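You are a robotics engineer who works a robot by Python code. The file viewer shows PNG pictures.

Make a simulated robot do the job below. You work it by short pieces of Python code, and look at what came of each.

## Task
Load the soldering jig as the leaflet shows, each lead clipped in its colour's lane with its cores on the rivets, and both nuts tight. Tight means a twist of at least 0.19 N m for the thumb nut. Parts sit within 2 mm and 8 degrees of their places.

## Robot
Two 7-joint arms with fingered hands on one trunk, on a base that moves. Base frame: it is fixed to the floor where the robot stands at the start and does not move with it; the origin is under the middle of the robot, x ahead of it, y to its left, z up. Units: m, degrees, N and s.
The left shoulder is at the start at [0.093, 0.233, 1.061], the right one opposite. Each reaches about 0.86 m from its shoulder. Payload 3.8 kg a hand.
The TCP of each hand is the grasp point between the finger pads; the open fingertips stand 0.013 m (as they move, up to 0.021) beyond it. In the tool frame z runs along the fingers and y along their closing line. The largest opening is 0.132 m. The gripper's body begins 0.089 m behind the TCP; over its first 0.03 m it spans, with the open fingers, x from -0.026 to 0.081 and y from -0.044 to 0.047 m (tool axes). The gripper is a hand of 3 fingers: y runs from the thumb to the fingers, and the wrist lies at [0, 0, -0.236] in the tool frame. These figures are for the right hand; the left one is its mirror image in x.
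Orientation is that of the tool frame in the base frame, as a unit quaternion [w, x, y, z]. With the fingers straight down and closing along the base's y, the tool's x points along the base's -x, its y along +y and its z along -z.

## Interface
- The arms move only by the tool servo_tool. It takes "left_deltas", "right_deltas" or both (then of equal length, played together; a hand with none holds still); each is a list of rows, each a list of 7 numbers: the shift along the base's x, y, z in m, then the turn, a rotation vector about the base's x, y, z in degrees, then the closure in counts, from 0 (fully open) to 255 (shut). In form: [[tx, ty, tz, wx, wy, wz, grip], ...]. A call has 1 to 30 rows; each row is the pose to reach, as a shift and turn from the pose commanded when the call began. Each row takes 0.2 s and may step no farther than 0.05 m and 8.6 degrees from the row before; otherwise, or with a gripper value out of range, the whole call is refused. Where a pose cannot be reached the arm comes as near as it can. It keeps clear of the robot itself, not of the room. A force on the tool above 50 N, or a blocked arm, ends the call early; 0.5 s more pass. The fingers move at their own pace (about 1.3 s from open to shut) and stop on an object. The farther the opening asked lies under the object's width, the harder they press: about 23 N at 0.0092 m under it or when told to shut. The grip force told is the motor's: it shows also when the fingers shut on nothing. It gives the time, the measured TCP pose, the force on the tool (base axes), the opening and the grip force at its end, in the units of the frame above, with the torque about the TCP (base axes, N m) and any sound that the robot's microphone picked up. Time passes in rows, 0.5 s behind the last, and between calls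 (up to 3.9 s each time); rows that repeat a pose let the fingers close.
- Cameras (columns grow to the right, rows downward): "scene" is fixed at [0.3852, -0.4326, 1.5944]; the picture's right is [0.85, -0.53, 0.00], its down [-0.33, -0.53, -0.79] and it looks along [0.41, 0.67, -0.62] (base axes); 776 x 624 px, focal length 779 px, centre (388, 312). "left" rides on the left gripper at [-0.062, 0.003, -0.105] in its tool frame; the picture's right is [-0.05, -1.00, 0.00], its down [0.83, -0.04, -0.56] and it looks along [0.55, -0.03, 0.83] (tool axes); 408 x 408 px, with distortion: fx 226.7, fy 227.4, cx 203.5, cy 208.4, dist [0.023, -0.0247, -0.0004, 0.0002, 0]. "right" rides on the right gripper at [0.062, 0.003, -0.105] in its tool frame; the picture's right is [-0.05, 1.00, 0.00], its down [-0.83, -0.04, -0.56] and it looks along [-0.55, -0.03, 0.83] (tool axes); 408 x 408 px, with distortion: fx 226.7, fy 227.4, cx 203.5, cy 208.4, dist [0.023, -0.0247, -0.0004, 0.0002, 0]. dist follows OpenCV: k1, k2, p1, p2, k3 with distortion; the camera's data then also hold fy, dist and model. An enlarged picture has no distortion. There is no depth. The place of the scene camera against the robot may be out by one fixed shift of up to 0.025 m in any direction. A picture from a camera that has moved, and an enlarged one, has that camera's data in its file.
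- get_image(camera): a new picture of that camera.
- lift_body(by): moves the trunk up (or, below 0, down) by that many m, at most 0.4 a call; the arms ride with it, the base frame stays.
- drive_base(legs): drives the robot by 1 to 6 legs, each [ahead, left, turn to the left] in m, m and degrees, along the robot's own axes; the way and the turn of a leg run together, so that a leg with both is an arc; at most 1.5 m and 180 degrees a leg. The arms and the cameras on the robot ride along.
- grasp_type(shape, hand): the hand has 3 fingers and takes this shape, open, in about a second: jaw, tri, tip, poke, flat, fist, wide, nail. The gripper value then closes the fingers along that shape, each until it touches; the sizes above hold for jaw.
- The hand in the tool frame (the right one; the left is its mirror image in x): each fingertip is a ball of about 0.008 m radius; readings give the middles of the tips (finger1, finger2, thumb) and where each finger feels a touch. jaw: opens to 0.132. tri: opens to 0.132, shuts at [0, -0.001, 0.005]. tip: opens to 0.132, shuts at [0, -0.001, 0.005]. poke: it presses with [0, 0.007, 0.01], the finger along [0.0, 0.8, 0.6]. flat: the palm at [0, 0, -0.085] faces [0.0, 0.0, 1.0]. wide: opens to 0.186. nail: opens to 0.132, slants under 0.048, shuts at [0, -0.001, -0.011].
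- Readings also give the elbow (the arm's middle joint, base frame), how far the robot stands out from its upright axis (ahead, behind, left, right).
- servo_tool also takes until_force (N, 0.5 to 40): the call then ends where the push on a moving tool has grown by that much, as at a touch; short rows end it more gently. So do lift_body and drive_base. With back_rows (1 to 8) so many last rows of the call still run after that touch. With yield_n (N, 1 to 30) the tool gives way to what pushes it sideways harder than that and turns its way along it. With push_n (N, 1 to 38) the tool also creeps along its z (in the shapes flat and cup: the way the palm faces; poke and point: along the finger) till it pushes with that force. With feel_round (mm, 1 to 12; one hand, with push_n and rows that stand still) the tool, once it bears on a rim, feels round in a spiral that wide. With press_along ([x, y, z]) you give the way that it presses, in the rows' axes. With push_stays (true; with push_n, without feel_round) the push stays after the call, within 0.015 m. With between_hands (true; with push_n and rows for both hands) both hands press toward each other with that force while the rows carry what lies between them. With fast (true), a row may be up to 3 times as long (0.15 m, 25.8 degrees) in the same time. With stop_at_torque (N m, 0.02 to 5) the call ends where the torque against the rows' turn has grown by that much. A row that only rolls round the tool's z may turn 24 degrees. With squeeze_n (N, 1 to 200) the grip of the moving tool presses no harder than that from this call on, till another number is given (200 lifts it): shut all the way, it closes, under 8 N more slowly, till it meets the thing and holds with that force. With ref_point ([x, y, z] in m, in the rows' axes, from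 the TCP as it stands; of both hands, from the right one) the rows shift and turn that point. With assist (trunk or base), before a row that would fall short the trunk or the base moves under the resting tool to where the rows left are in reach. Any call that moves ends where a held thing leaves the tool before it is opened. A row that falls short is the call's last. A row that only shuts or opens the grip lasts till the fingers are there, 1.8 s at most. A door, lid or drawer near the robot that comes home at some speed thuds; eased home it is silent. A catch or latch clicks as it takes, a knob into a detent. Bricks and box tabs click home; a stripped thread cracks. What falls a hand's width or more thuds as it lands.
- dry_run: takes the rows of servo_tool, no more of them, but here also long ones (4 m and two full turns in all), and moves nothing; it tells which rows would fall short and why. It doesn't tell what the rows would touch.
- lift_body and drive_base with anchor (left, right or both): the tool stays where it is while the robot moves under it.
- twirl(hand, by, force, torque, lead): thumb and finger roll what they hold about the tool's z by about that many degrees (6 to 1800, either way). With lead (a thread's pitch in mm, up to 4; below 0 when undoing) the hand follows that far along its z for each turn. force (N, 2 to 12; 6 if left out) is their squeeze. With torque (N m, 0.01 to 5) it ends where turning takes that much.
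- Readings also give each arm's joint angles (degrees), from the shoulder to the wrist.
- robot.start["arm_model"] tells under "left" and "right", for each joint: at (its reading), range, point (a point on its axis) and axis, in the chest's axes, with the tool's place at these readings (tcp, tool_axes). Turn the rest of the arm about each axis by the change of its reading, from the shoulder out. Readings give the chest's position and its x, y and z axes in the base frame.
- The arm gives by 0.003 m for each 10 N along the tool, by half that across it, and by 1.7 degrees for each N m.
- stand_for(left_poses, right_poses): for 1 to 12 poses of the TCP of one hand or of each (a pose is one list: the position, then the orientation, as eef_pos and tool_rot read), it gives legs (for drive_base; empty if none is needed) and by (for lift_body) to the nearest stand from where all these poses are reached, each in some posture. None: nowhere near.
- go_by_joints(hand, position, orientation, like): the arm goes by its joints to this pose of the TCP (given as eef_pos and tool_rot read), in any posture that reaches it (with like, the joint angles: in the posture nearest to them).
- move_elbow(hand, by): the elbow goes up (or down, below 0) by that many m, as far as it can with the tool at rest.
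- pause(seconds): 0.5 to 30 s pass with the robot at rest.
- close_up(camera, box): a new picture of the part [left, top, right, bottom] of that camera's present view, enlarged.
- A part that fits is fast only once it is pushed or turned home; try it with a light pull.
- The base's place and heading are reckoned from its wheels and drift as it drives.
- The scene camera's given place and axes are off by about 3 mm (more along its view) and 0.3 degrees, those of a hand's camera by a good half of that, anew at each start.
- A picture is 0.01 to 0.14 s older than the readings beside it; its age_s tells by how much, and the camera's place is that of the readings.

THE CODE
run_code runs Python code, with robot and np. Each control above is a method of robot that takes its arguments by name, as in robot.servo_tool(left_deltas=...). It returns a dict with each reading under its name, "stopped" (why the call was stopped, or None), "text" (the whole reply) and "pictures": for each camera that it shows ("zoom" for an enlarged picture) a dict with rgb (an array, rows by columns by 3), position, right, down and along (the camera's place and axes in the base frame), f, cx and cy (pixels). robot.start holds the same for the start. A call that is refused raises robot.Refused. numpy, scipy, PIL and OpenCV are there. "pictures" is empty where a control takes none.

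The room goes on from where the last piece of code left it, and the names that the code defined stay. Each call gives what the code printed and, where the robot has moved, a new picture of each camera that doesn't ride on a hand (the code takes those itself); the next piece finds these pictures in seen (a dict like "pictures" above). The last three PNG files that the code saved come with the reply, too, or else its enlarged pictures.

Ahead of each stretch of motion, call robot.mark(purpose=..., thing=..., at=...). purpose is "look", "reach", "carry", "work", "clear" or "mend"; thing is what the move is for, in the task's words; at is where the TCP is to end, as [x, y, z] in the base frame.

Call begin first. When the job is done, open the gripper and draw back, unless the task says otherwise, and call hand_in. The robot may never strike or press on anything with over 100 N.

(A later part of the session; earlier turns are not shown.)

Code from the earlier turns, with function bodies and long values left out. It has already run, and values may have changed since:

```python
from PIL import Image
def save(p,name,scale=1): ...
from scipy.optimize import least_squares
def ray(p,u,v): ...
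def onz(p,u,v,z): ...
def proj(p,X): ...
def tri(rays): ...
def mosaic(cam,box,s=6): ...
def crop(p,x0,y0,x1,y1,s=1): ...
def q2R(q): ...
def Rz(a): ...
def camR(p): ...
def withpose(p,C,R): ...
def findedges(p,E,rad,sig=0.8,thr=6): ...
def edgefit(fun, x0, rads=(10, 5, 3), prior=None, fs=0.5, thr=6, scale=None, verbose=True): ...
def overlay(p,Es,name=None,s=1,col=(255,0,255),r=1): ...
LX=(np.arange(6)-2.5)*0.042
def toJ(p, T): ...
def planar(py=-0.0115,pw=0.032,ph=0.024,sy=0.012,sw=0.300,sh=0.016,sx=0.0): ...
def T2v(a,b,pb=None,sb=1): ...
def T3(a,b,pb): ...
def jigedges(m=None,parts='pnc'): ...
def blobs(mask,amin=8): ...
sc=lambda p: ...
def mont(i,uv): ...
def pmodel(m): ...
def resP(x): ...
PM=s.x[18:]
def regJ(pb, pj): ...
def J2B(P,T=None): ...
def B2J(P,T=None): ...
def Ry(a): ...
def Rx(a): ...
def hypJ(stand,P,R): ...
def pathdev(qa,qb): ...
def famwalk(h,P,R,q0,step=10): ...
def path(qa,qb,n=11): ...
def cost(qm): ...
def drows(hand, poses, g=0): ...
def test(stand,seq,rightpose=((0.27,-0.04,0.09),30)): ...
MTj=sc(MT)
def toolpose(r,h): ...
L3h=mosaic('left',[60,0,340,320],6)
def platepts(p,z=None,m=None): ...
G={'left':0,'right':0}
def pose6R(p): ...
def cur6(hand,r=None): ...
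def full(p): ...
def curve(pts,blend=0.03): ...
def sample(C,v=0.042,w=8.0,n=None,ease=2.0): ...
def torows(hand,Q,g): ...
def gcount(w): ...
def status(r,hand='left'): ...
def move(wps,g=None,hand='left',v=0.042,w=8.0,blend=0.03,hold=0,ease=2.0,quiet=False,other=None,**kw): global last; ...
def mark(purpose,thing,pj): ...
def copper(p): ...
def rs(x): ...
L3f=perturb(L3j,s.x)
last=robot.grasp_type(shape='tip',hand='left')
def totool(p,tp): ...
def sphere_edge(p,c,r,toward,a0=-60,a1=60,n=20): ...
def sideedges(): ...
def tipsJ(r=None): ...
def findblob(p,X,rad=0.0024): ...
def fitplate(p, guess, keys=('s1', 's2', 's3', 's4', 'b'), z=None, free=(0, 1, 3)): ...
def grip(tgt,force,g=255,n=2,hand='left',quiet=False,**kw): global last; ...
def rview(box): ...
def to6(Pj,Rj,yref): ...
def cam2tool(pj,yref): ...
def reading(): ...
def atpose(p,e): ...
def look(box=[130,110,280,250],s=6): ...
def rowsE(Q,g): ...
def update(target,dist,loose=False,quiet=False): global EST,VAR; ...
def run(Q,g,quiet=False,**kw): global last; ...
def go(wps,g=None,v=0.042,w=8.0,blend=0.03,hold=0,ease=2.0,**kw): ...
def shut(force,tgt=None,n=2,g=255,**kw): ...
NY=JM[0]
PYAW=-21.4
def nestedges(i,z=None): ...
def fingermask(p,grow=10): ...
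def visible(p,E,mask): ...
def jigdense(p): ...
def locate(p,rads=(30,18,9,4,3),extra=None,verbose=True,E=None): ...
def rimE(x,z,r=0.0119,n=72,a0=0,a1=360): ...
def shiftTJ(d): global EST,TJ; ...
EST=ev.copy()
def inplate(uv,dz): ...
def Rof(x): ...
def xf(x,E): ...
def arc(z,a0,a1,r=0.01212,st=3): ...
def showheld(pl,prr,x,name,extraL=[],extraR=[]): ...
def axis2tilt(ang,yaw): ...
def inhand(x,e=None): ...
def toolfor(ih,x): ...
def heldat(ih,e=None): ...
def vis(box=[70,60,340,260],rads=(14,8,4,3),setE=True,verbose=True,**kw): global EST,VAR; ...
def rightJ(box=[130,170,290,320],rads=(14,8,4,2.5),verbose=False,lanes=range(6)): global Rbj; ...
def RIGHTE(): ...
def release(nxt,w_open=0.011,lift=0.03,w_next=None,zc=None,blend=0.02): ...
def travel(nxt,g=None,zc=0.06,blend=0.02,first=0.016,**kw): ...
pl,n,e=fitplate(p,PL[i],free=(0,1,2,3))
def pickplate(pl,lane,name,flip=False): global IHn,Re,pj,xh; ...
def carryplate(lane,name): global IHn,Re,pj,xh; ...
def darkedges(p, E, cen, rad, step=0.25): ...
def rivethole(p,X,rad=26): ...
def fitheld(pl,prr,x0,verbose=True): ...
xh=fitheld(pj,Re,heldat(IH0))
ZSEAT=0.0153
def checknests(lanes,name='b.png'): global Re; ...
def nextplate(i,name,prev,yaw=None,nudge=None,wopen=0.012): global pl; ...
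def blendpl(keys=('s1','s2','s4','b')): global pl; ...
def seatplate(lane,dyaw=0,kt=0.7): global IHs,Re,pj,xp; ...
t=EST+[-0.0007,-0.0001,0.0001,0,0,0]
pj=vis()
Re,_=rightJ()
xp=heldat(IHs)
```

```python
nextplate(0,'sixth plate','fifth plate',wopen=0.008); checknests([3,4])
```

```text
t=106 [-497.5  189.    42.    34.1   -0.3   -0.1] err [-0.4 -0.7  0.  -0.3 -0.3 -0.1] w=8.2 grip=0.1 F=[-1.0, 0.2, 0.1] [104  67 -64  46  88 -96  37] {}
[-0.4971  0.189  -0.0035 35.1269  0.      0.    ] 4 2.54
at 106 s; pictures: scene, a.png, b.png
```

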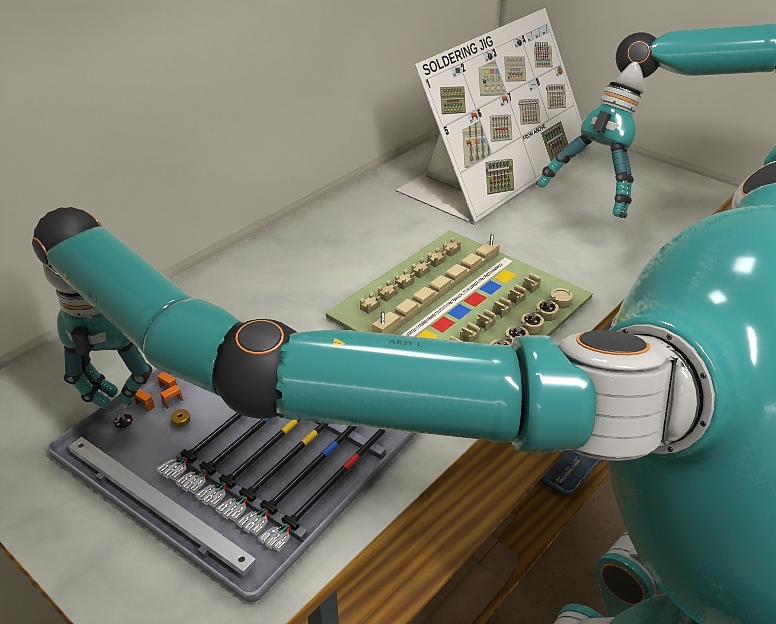

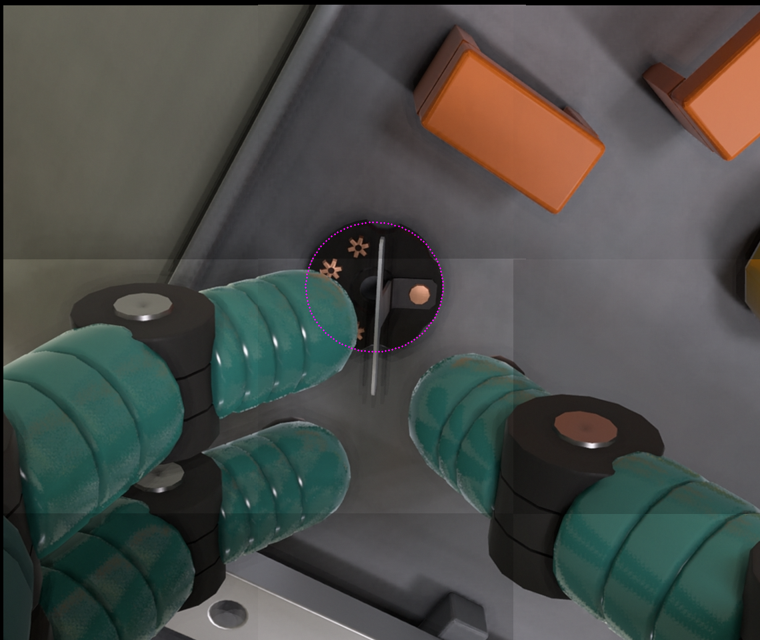

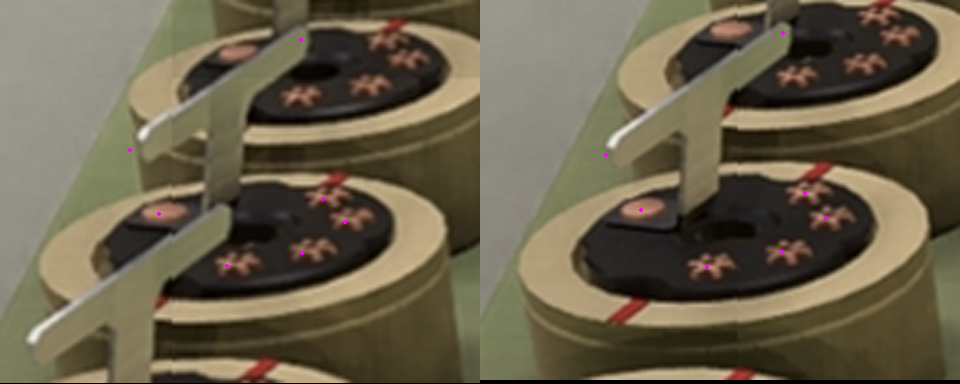

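```python
p=look([110,90,300,250])
h1=rivethole(p,xf(pl,np.array([[0.0081,0.0032,0]]))[0])[0]; h2=rivethole(p,xf(pl,np.array([[0.00365,0.0079,0]]))[0])[0]; hb=findblob(p,xf(pl,pmodel(PM)['b'][None])[0])[0]
M3=np.array([[0.0081,0.0032,0],[0.00365,0.0079,0],pmodel(PM)['b']])
def f3(y,z=None): return (proj(p,xf(np.r_[y[:2],y[2] if z is None else z,y[3],0,0],M3))-[h1,h2,hb]).ravel()
s=least_squares(f3,pl[:4],x_scale=[1e-3]*3+[5]); print(s.x,s.fun)
z=0.4*s.x[2]+0.6*-0.0051; s=least_squares(f3,s.x,x_scale=[1e-3]*3+[5],args=(z,)); pl=np.r_[s.x[:2],z,s.x[3],0,0]; print(pl)
pickplate(pl,5,'sixth plate')
```

```text
[-0.4983  0.188  -0.0072 34.8241] [-0.0102 -1.0171  0.339   0.8072 -0.3329  0.2278]
[-0.4979  0.1883 -0.0059 34.8116  0.      0.    ]
t=107 [-497.2  189.1    9.9   35.    -0.2   -0. ] err [ 1.4  1.5 -0.3 -0.3 -0.3 -0.1] w=8.1 grip=0.1 F=[-0.5, 0.2, 0.5] [100  66 -63  46  88 -92  38] {'left_touch': [[-0.0142, 0.0261, 0.0011], None, None]}
t=108 [-497.   189.4    9.8   34.9   -0.2   -0.1] err [ 0.6  0.7 -0.3 -0.1 -0.1 -0. ] w=1.3 grip=8.3 F=[-0.5, -0.3, -0.6] [100  66 -63  46  88 -92  38] {'left_mean force': [0.12, -0.27, 0.44], 'left_touch': [[-0.0108, 0.0022, 0.0055], [0.0104, 0.0027, 0.0055], [-0.0002, -0.0026, 0.0044]]}
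t=113 [ 104.7 -115.8   39.6  -20.8   -5.9    1.2] err [-1.3  0.8  0.4  0.3  0.  -0.2] w=0.1 grip=8.1 F=[0.1, 0.3, 1.1] [118  12 -68  91  94 -97  83] {'left_touch': [[-0.0094, 0.0019, 0.0063], [0.0113, 0.0033, 0.0054], [0.0, -0.0012, 0.0035]]}
edges 84 inliers 81 med 0.2
vision [ 105.05 -116.24   40.12  -20.61   -5.67    1.  ] diff [ 0.33 -0.45  0.56  0.2   0.18 -0.19]
held ['s3', 's4'] 12 30 med 0.24 [ 104.71 -116.54   26.32  -20.91   -2.3    -0.21]
in hand [ 0.47  0.97 13.77] was [ 0.98  0.96 14.7 ]
at 113 s; pictures: scene, a.png
```

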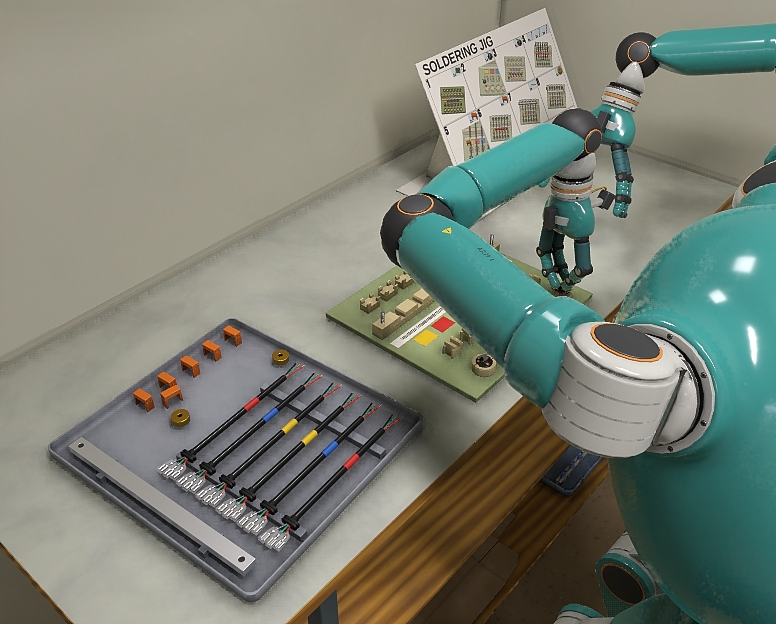

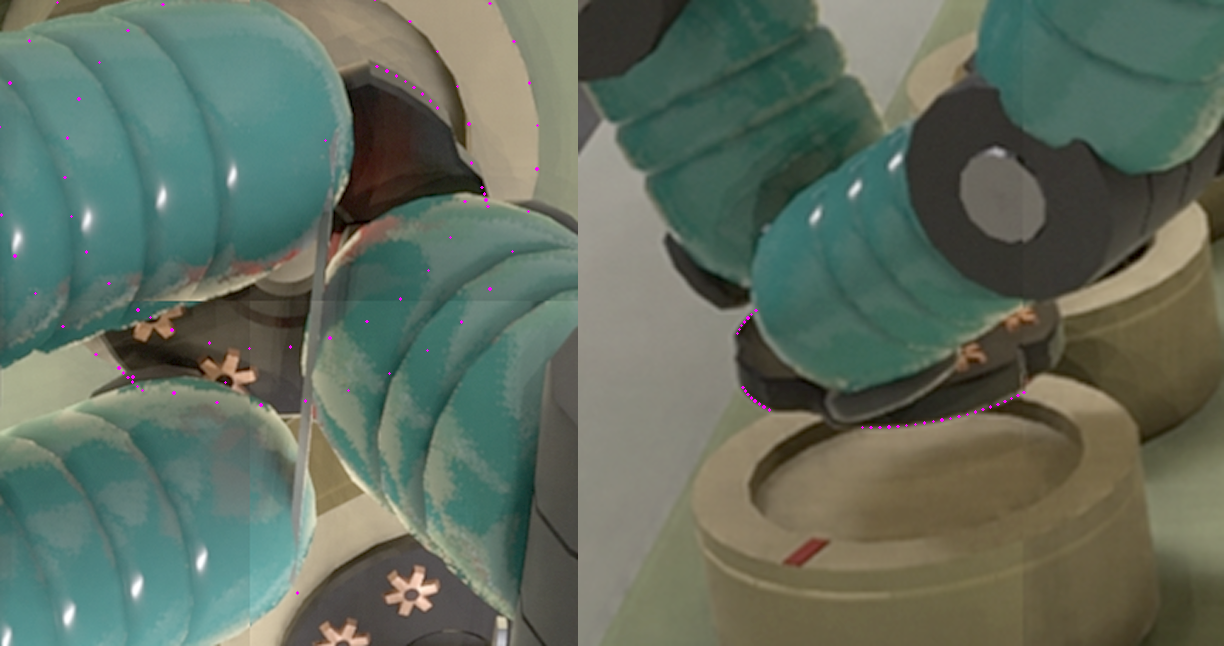

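```python
ZSEAT=0.0156
xh[0]+=0.0002
seatplate(5,-2.5,1.0)
```

```text
t=114 [ 105.1 -117.    32.3  -18.7   -3.5    1. ] err [-0.3  0.5 -0.  -0.5 -0.2  0.3] w=0.1 grip=7.9 F=[0.6, -0.3, 0.3] [118  12 -69  93  92 -96  86] {'left_touch': [[-0.0102, 0.0028, 0.006], [0.0124, 0.0029, 0.0045], [0.0001, -0.0011, 0.0041]]}
edges 64 inliers 60 med 0.2
vision [ 105.7  -117.14   32.24  -18.79   -3.46    0.88] diff [ 0.59 -0.17 -0.06 -0.08  0.01 -0.08]
pred [  0.56  -0.11  18.44 -21.61  -0.06  -0.02]
t=115 [ 105.  -117.1   29.4  -18.9   -3.5    1. ] err [-0.9 -0.5  0.7 -0.3 -0.2  0.3] w=0.1 grip=8.1 F=[0.2, 0.7, 1.8] [118  12 -69  93  92 -96  86] {'left_mean force': [0.52, 1.04, 2.02], 'left_touch': [[-0.0094, 0.003, 0.0087], [0.0113, 0.003, 0.005], [0.0006, -0.0012, 0.0042]]}
edges 58 inliers 54 med 0.19
vision [ 105.23 -117.47   29.67  -18.69   -3.44    0.84] diff [ 0.19 -0.38  0.29  0.17  0.08 -0.12]
pred [  0.09  -0.43  15.87 -21.51  -0.03  -0.04]
at 115 s; pictures: scene, a.png
```

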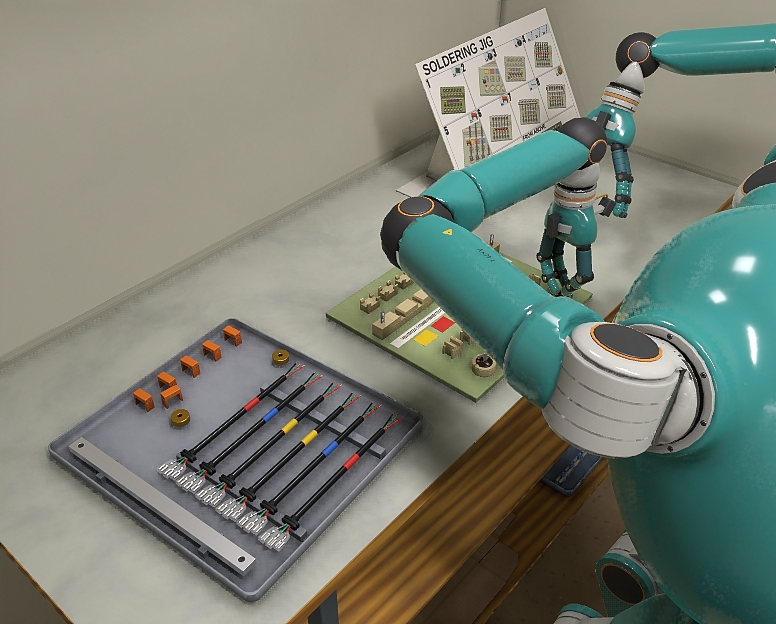

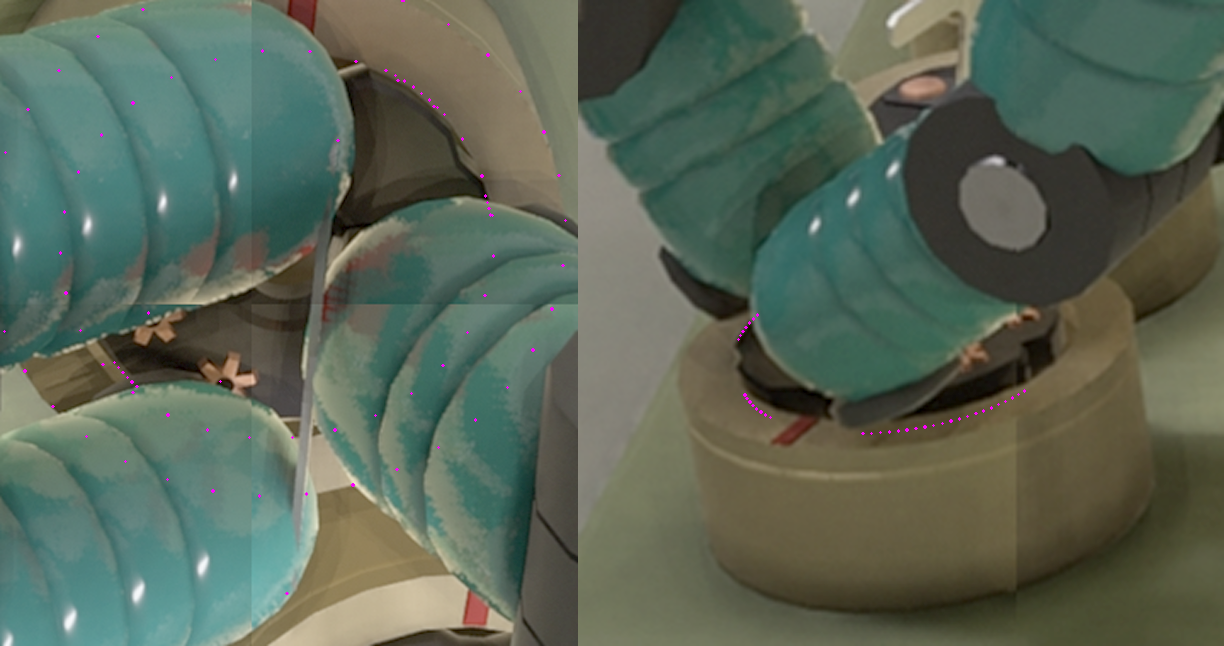

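```python
L3g=withpose(L3h,L3f['position'],camR(L3f))
cl1=crop(L3g,1060,620,1480,980,2.5); cm1=crop(MTj,1400,280,1640,490,4.2)
im=Image.new('RGB',(2060,900)); im.paste(Image.fromarray(cl1['rgb']),(0,0)); im.paste(Image.fromarray(cm1['rgb']),(1050,0)); im.save('a.png')
cl2=crop(L3g,360,1330,680,1600,3); cm2=crop(MTj,690,810,990,1050,3.3)
im=Image.new('RGB',(1960,810)); im.paste(Image.fromarray((255*(cl2['rgb']/255.)**0.6).astype('uint8')),(0,0)); im.paste(Image.fromarray((255*(cm2['rgb']/255.)**0.6).astype('uint8')),(960,0)); im.save('b.png')
```

```text
at 115 s; pictures: b.png
```

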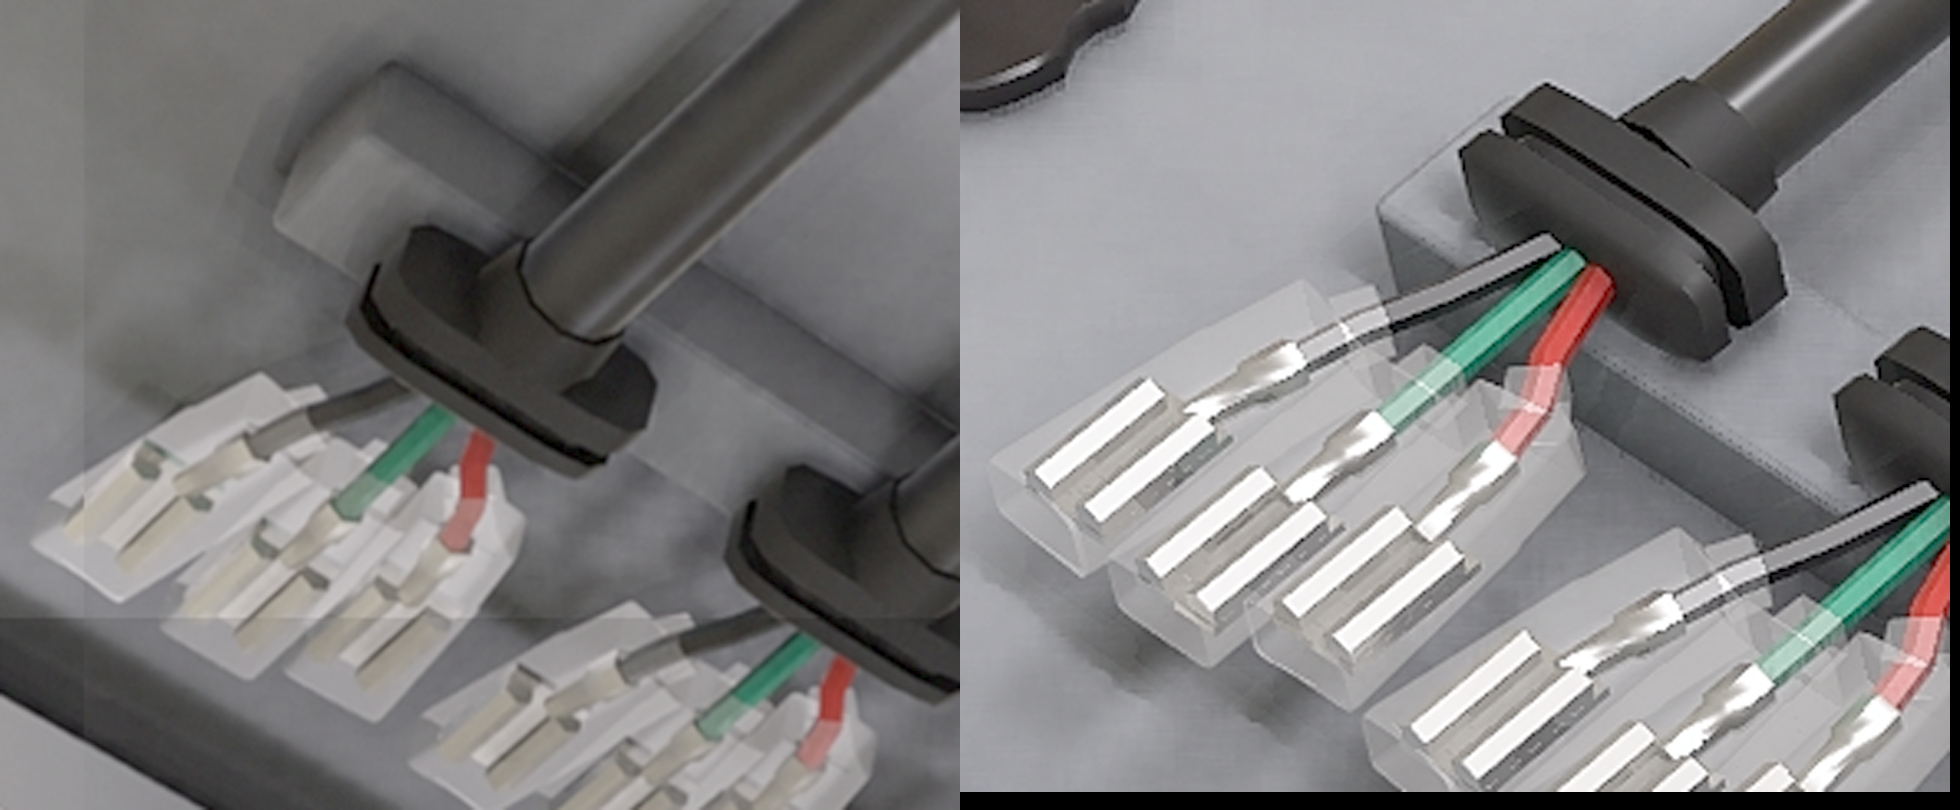

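View /workdir/runs/start0/a.png

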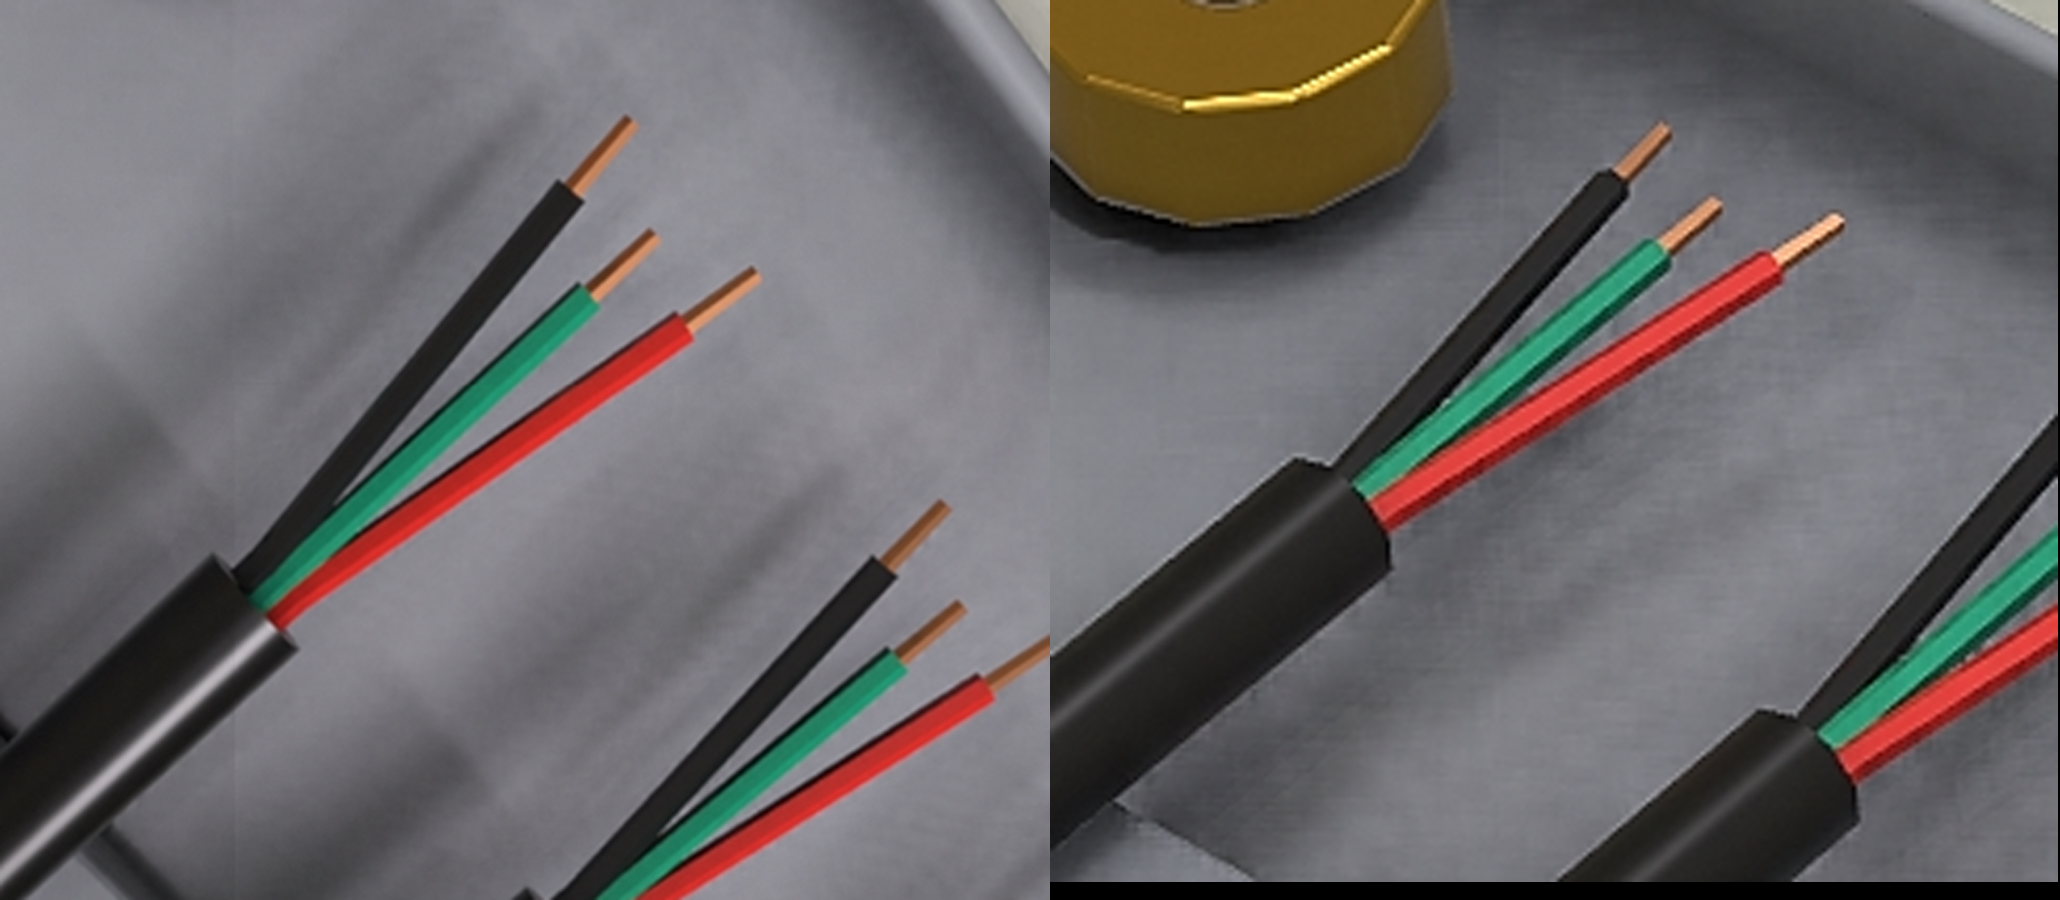

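```python
def T4(pa,a,pb,b):
    X,e=tri([ray(pa,*a),ray(pb,*b)]); return X,round(e[0]*1000,2)
pts={}
for nm,a,b in [('black tip',(632,121),(1666,128)),('green tip',(656,235),(1717,203)),('red tip',(757,274),(1839,220)),('green ins',(589,294),(1659,250)),('jacket end',(255,602),(1347,510))]:
    pts[nm],e=T4(cl1,a,cm1,(b[0]-1050,b[1])); print(nm,pts[nm]*1000,e)
for nm,a,b in [('green term',(345,508),(1380,420)),('red term',(457,542),(1503,448)),('black term',(258,447),(1298,354)),('back fl far top',(347,320),(1459,153)),('front fl far top',(380,263),(1502,114)),('rail corner',(273,219),(1377,206))]:
    pts[nm],e=T4(cl2,a,cm2,(b[0]-960,b[1])); print(nm,pts[nm]*1000,e)
# lead axis by its silhouette in both views
def cyl(p,a,b,r,n=20,m=0.0):
    a=np.array(a,float);b=np.array(b,float); d=(b-a)/np.linalg.norm(b-a); P=a+(b-a)*np.linspace(m,1-m,n)[:,None]
    v=P-p['position']; v-=np.outer(v@d,d); D=np.linalg.norm(v,axis=1)[:,None]; v/=D; s=np.cross(v,d)
    return np.vstack([np.c_[P+sg*s*r*np.sqrt(1-(r/D)**2)-v*r*r/D,np.tile(d,(n,1))] for sg in (1,-1)])
je=pts['jacket end']; ge=onz(cm2,1730-960,120,0.0045); print(je,ge)
def f(x): return [(p,cyl(p,(ge[0],x[0],x[1]),(je[0],x[2],x[3]),x[4],60,0.04)) for p in (MTj,L3g)]
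x=edgefit(f,[ge[1],0.0045,je[1],je[2],0.004],(10,5,3)); print(x*1000)
ax=np.array([je[0]-ge[0],x[2]-x[0],0]); ax/=np.linalg.norm(ax); ay=np.cross([0,0,1],ax); o=np.array([je[0],x[2],x[3]]); print('yaw',np.degrees(np.arctan2(ax[1],ax[0])))
loc=lambda X: np.round(np.array([(X-o)@ax,(X-o)@ay,X[2]-o[2]])*1000,1)
for k,v in pts.items(): print(k,loc(v))
for nm,uv,z in [('collar front top',(1730,100),0.0047),('front fl front top',(1660,150),0.005),('front fl back top',(1630,185),0.005),('back fl front top',(1615,190),0.005),('back fl back top',(1590,215),0.005),('green exit',(1572,262),0.0)]:
    print(nm,loc(onz(cm2,uv[0]-960,uv[1],o[2]+z)))
```

```text
black tip [-272.8087   88.2821    6.1867] 0.19
green tip [-275.2282   81.5668    6.1448] 0.14
red tip [-271.7203   75.3696    6.1459] 0.15
green ins [-280.1481   81.2322    6.1036] 0.2
jacket end [-306.6936   78.8237    6.1784] 0.5
green term [-504.8747   61.5587    6.0357] 0.1
red term [-501.2351   53.8414    6.1285] 0.17
black term [-504.9482   69.7608    6.0138] 0.12
back fl far top [-488.8644   74.1103    7.7443] 0.18
front fl far top [-484.3184   75.6065    6.3838] 0.44
rail corner [-491.776    80.8232    0.257 ] 0.08
[-0.3067  0.0788  0.0062] [-0.4745  0.0663  0.0045]
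edges 240 inliers 187 med 0.31
[64.535   5.7086 78.9661  5.6886  4.1285]
yaw 4.915423682387821
black tip [34.6  6.4  0.5]
green tip [31.6 -0.1  0.5]
red tip [34.5 -6.6  0.5]
green ins [26.6 -0.   0.4]
jacket end [-0.  -0.1  0.5]
green term [-198.9   -0.4    0.3]
red term [-196.    -8.4    0.4]
black term [-198.3    7.8    0.3]
back fl far top [-181.9   10.8    2.1]
front fl far top [-177.3   11.9    0.7]
rail corner [-184.2   17.7   -5.4]
collar front top [-170.2   -1.6    4.7]
front fl front top [-175.9   -1.4    5. ]
front fl back top [-179.    -2.1    5. ]
back fl front top [-179.8   -1.6    5. ]
back fl back top [-182.2   -1.9    5. ]
green exit [-182.9    0.     0. ]
at 115 s; pictures: none, as the robot has not moved
```

```python
ZL=0.0059; LR=0.00405
def leadE(p,x,s0,s1,n=30):
    # x: jacket end xyz, yaw, pitch (nose up +)
    d=np.array([np.cos(np.radians(x[3]))*np.cos(np.radians(x[4])),np.sin(np.radians(x[3]))*np.cos(np.radians(x[4])),np.sin(np.radians(x[4]))])
    return cyl(p,x[:3]+s0*d,x[:3]+s1*d,LR,n)
im=MTj['rgb'].astype(int); gm=(im[...,1]>im[...,0]+50)&(im[...,1]>im[...,2]+10)
bl=[(c,a) for c,a in blobs(gm,150)]; gp=np.array([onz(MTj,*c,0.0062) for c,a in bl]); gp=gp[gp[:,0]>-0.34]; gp=gp[np.argsort(gp[:,1])]
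LEADS=[]
for g in gp:
    x0=np.r_[g-0.0135*ax,4.9,0]; x0[2]=ZL
    y=edgefit(lambda y:[(MTj,leadE(MTj,x0+np.r_[ay*y[0],y[1],0],-0.165,-0.005,80))],[0,0],(10,5,3),scale=[1e-3,1],verbose=False)
    LEADS.append(x0+np.r_[ay*y[0],y[1],0])
LEADS=np.array(LEADS); LEADS[:,:2]+=o[:2]-LEADS[5,:2]*1.0 - ay[:2]*((o-LEADS[5,:3])@ay); print(LEADS)
# band ends
for k,col in ((3,'y'),):
    ss=np.arange(-0.1,-0.04,0.0001); d=Rz(LEADS[k,3])[:,0]; uv=proj(MTj,LEADS[k,:3]+ss[:,None]*d+[0,0,0.004]); v=MTj['rgb'][uv[:,1].round().astype(int),uv[:,0].round().astype(int)].astype(int)
    m=v[:,0]-v[:,2]>50; print('band',ss[m].min(),ss[m].max())
SG=-0.084; ZG=0.0038
def leadgrip(k): x=LEADS[k]; P=x[:3]+Rz(x[3])[:,0]*SG; return np.r_[P[:2],P[2]+ZG,x[3],0,0]
mark('clear','sixth plate',EST+[0,0,0.03,0,0,0]); run([EST],gcount(0.011),quiet=True)
hov=leadgrip(3)+[0,0,0.025,0,0,0]; mark('reach','yellow lead',hov)
travel(hov,gcount(0.014))
p=look([120,10,290,330]); a=overlay(p,[leadE(p,LEADS[k],-0.168,0,40) for k in (2,3,4)],r=2); a.resize((a.width//2,a.height//2)).save('a.png'); checknests([3,4,5])
```

```text
[[-0.2919 -0.0903  0.0059  4.934   0.    ]
 [-0.2941 -0.0556  0.0059  4.9232  0.    ]
 [-0.2977 -0.0227  0.0059  4.91    0.    ]
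 [-0.3008  0.0111  0.0059  4.9059  0.    ]
 [-0.3038  0.045   0.0059  4.9077  0.    ]
 [-0.3067  0.0788  0.0059  4.9087  0.    ]]
band -0.07939999999999942 -0.05499999999999872
t=120 [-384.9    3.9   33.6    4.7   -0.1    0.1] err [-0.4 -0.1 -1.2 -0.2 -0.1  0.1] w=14.5 grip=0.0 F=[0.2, -0.1, 0.5] [ 90  94 -58 115  98 -87  50] {}
at 120 s; pictures: scene, a.png, b.png
```

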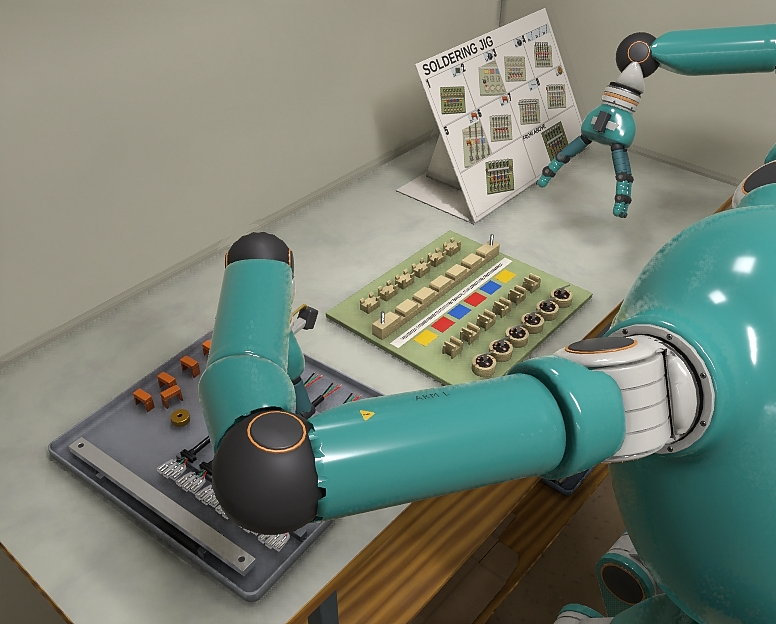

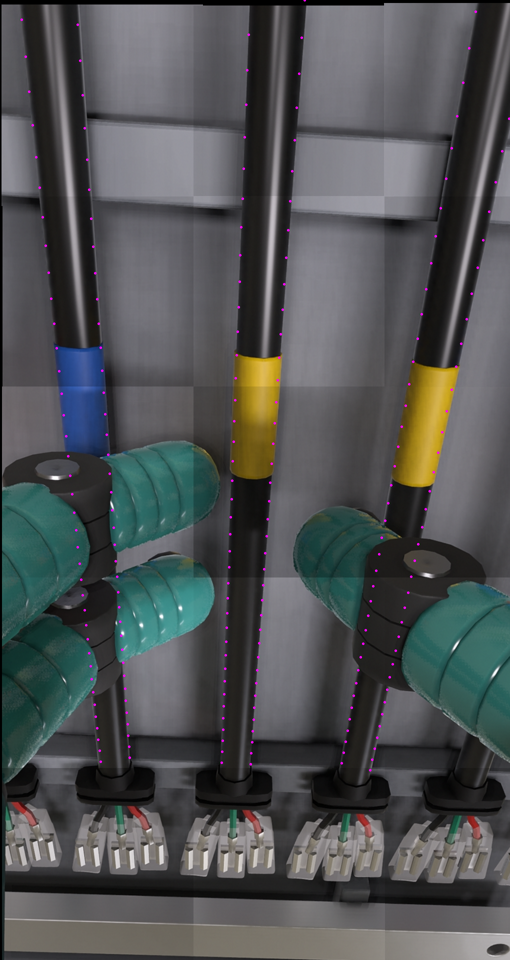

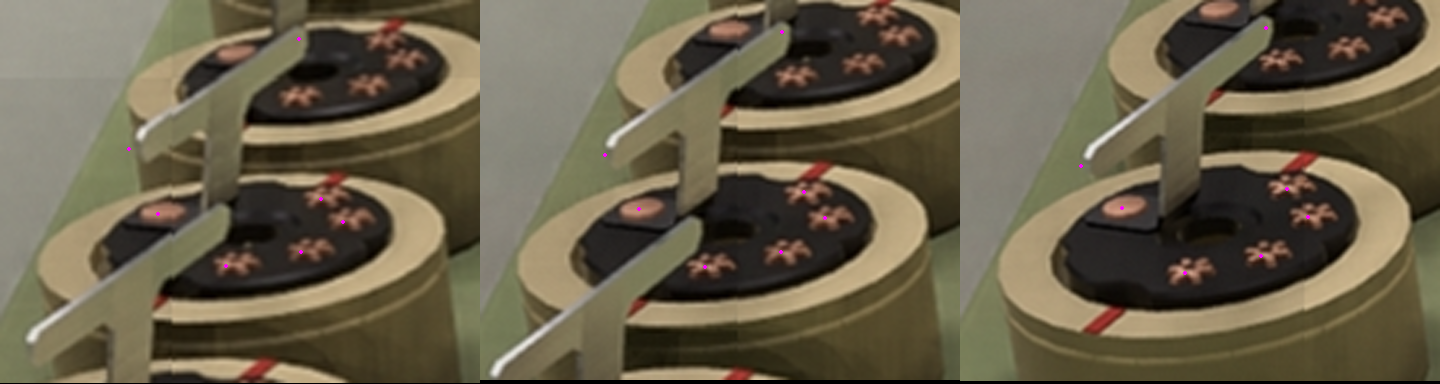

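```python
SP=sc(mosaic('scene',[460,280,585,384])); 
for l in range(6):
    x,n,e=fitplate(SP,(LX[l],NY,PYAW),('s2','s3','b','s4'),z=0.0155); print('plate',l+1,np.round((x[:2]-[LX[l],NY])*1000,2),round(x[3],1),n,e)
save(SP,'c.png',1.5)
def fitlead(p,x0,free=(1,2,3),segs=((-0.165,-0.11),(-0.052,-0.004)),rads=(14,7,3),extra=None,verbose=False):
    # lateral, height, yaw, pitch about the grip point
    d=Rz(x0[3])[:,0]; l=Rz(x0[3])[:,1]
    def mk(y):
        v=np.zeros(5); v[list(free)]=y; yaw=x0[3]+v[3]; pit=x0[4]+v[4]
        dd=lambda a,b: np.array([np.cos(np.radians(a))*np.cos(np.radians(b)),np.sin(np.radians(a))*np.cos(np.radians(b)),np.sin(np.radians(b))])
        c=x0[:3]+SG*dd(x0[3],x0[4])+v[0]*d+v[1]*l+[0,0,v[2]]; return np.r_[c-SG*dd(yaw,pit),yaw,pit]
    def f(y):
        x=mk(y); out=[(p,np.vstack([leadE(p,x,a,b,30) for a,b in segs]))]
        return out+(extra(x) if extra else [])
    y=edgefit(f,np.zeros(len(free)),rads,scale=np.array([1e-3,1e-3,1e-3,1,1])[list(free)],verbose=verbose); return mk(y)
def picklead(k,lane,name):
    global xl
    p=look([150,10,260,300]); xl=fitlead(p,LEADS[k],verbose=True); print('lead seen',np.round((xl-LEADS[k])*[1000,1000,1000,1,1],2))
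    xl=fitlead(p,np.r_[LEADS[k,:2],0.5*(xl[2]+ZL),LEADS[k,3:]],free=(1,3))
    P=xl[:3]+Rz(xl[3])[:,0]*SG+Rz(xl[3])[:,1]*0.0003; tgt=np.r_[P[:2],P[2]+ZG,xl[3],0,0]
    mark('reach',name,tgt); go([tgt+[0,0,0.012,0,0,0],tgt],v=0.012); shut(12)
    tz=[t[2] for t in last.get('left_touch',[]) if t is not None]
    if last['left_grasp_force']<10 or len(tz)<3 or np.mean(tz)>0.0062:
        print('doubtful grip'); save(look([150,140,260,240]),'a.png'); return False
    return True
picklead(3,0,'yellow lead'); save(look([120,60,290,330],4),'a.png')
```

```text
plate 1 [0.69 0.67] -19.4 4 0.95
plate 2 [0.69 0.68] -18.7 4 0.71
plate 3 [0.8  0.64] -20.2 4 0.63
plate 4 [0.22 1.01] -19.3 4 0.22
plate 5 [0.75 0.89] -20.3 4 0.16
plate 6 [0.58 0.86] -20.4 4 0.35
edges 117 inliers 117 med 0.21
lead seen [ 0.   -0.02  4.1  -0.14  0.  ]
t=121 [-384.3    4.8   11.4    4.7   -0.1    0.1] err [ 0.6  0.8 -0.7 -0.1 -0.2  0.2] w=14.5 grip=0.0 F=[-0.3, 0.0, -0.8] [ 87  92 -59 115  96 -85  50] {}
t=122 [-384.3    5.    11.4    4.8   -0.1    0.1] err [-0.1  0.5 -0.   0.  -0.   0.1] w=5.5 grip=12.0 F=[-1.0, -0.9, -0.1] [ 87  92 -59 115  96 -85  50] {'left_mean force': [-0.01, -0.06, 0.04], 'left_touch': [[-0.0108, 0.0039, 0.0049], [0.0116, 0.0031, 0.0052], [-0.0002, -0.005, 0.0052]]}
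at 123 s; pictures: scene, c.png, a.png
```

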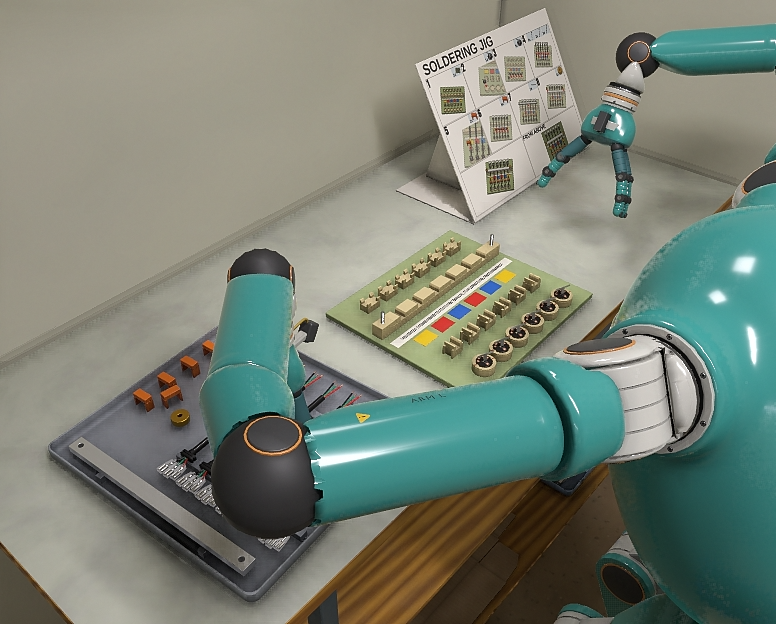

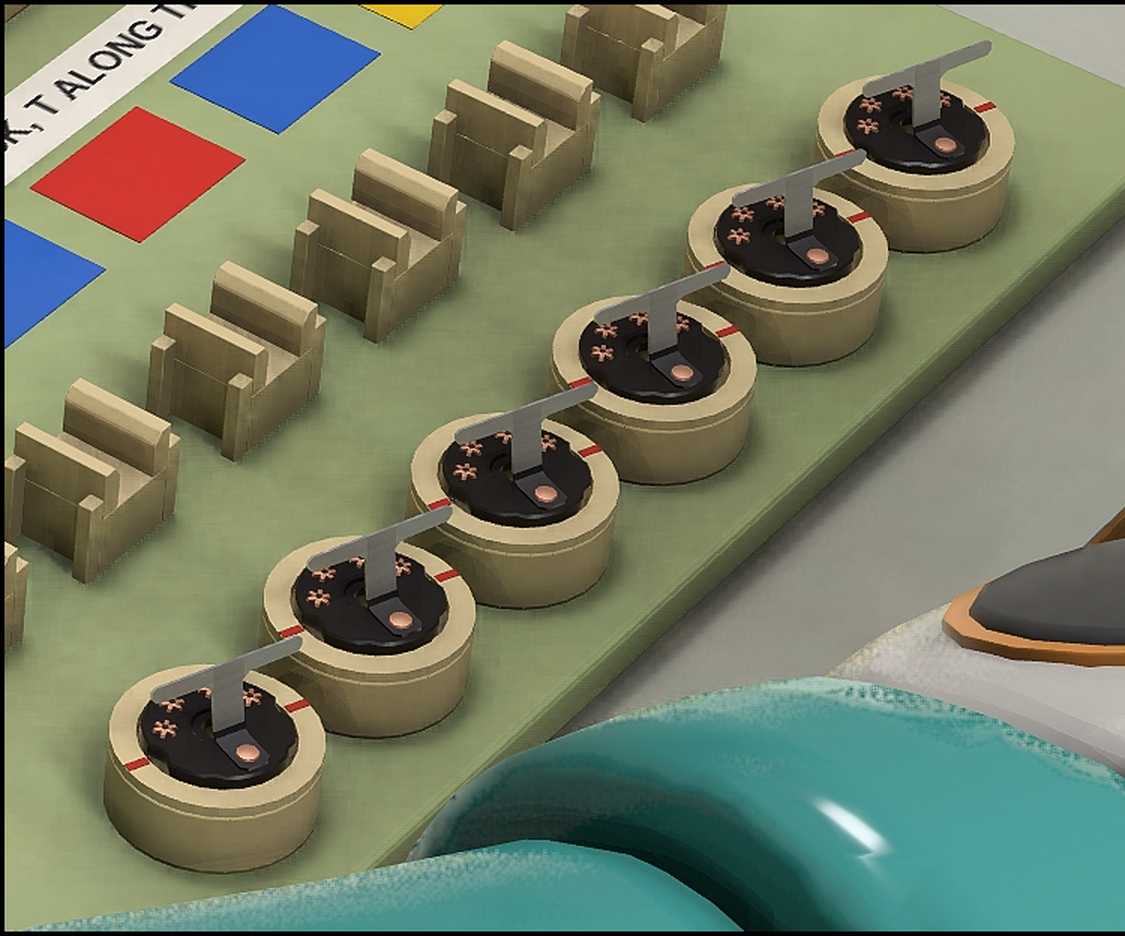

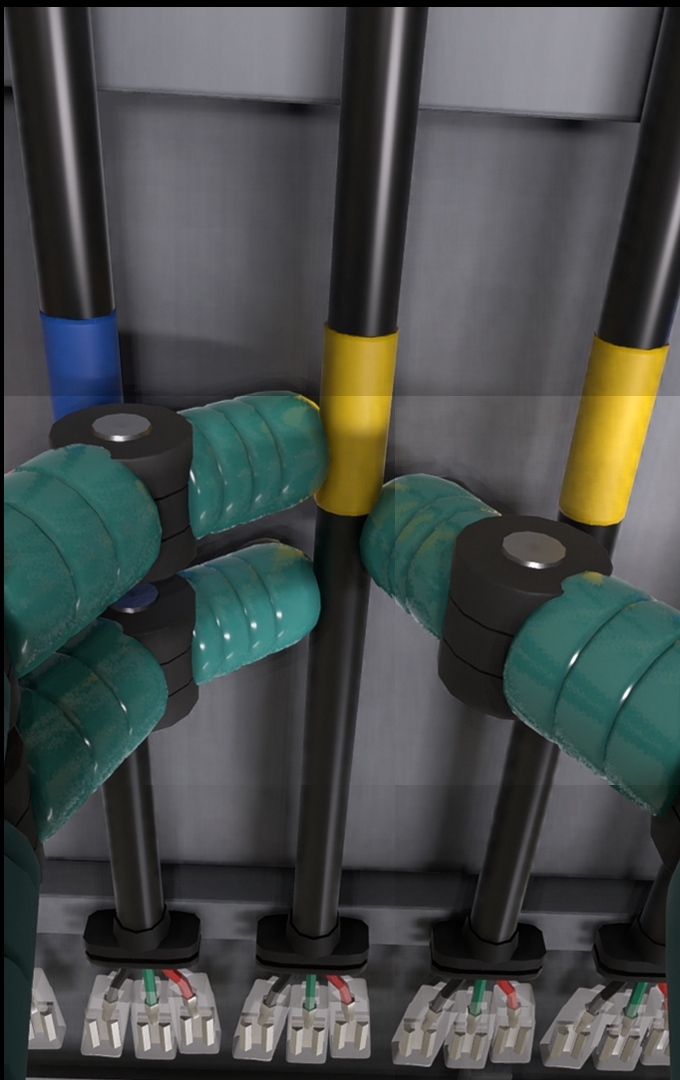

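```python
YJ=-0.0788; ZLJ=0.0162; LR=0.00415
def leadR(x): return Rz(x[3])@Ry(-x[4])
def leadIH(x): R=pose6R(EST); return R.T@(x[:3]-EST[:3]),R.T@leadR(x)
def leadat(ih):
    R=pose6R(EST); d=R@ih[1][:,0]; return np.r_[EST[:3]+R@ih[0],np.degrees(np.arctan2(d[1],d[0])),np.degrees(np.arcsin(d[2]))]
def leadtool(ih,x):
    R=leadR(np.array(x))@ih[1].T; t=to6(np.array(x[:3])-R@ih[0],R,-90.); return t
LIH0=leadIH(np.r_[EST[:2]-Rz(EST[3])[:2,0]*SG,ZL,EST[3],0])
def carrylead(lane,name,ih):
    hov=leadtool(ih,(LX[lane],YJ+0.002,0.035,-90,0)); hov[4:]=0; mark('carry',name,hov)
    travel(hov,zc=0.072,blend=0.025)
carrylead(0,'yellow lead',LIH0)
p=look([60,0,350,330]); pL=p
a=overlay(p,[jigedges(),leadE(p,leadat(LIH0),-0.168,0,40)],r=2); a.resize((a.width*6//10,a.height*6//10)).save('a.png')
Re,_=rightJ([60,170,310,320]); overlay(Re,[leadE(Re,leadat(LIH0),-0.168,0,40)],r=1).rotate(180).save('b.png')
```

```text
t=126 [-105.3    7.7   40.6  -89.7   -0.1   -0.1] err [-0.4  0.7  0.1  0.4 -0.1 -0.1] w=5.5 grip=12.2 F=[0.3, -0.4, -0.4] [106  48 -62 108  91 -99  -7] {'left_touch': [[-0.0114, 0.0043, 0.0047], [0.0119, 0.0042, 0.0055], [-0.0001, -0.0051, 0.0047]]}
at 126 s; pictures: scene, a.png, b.png
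```

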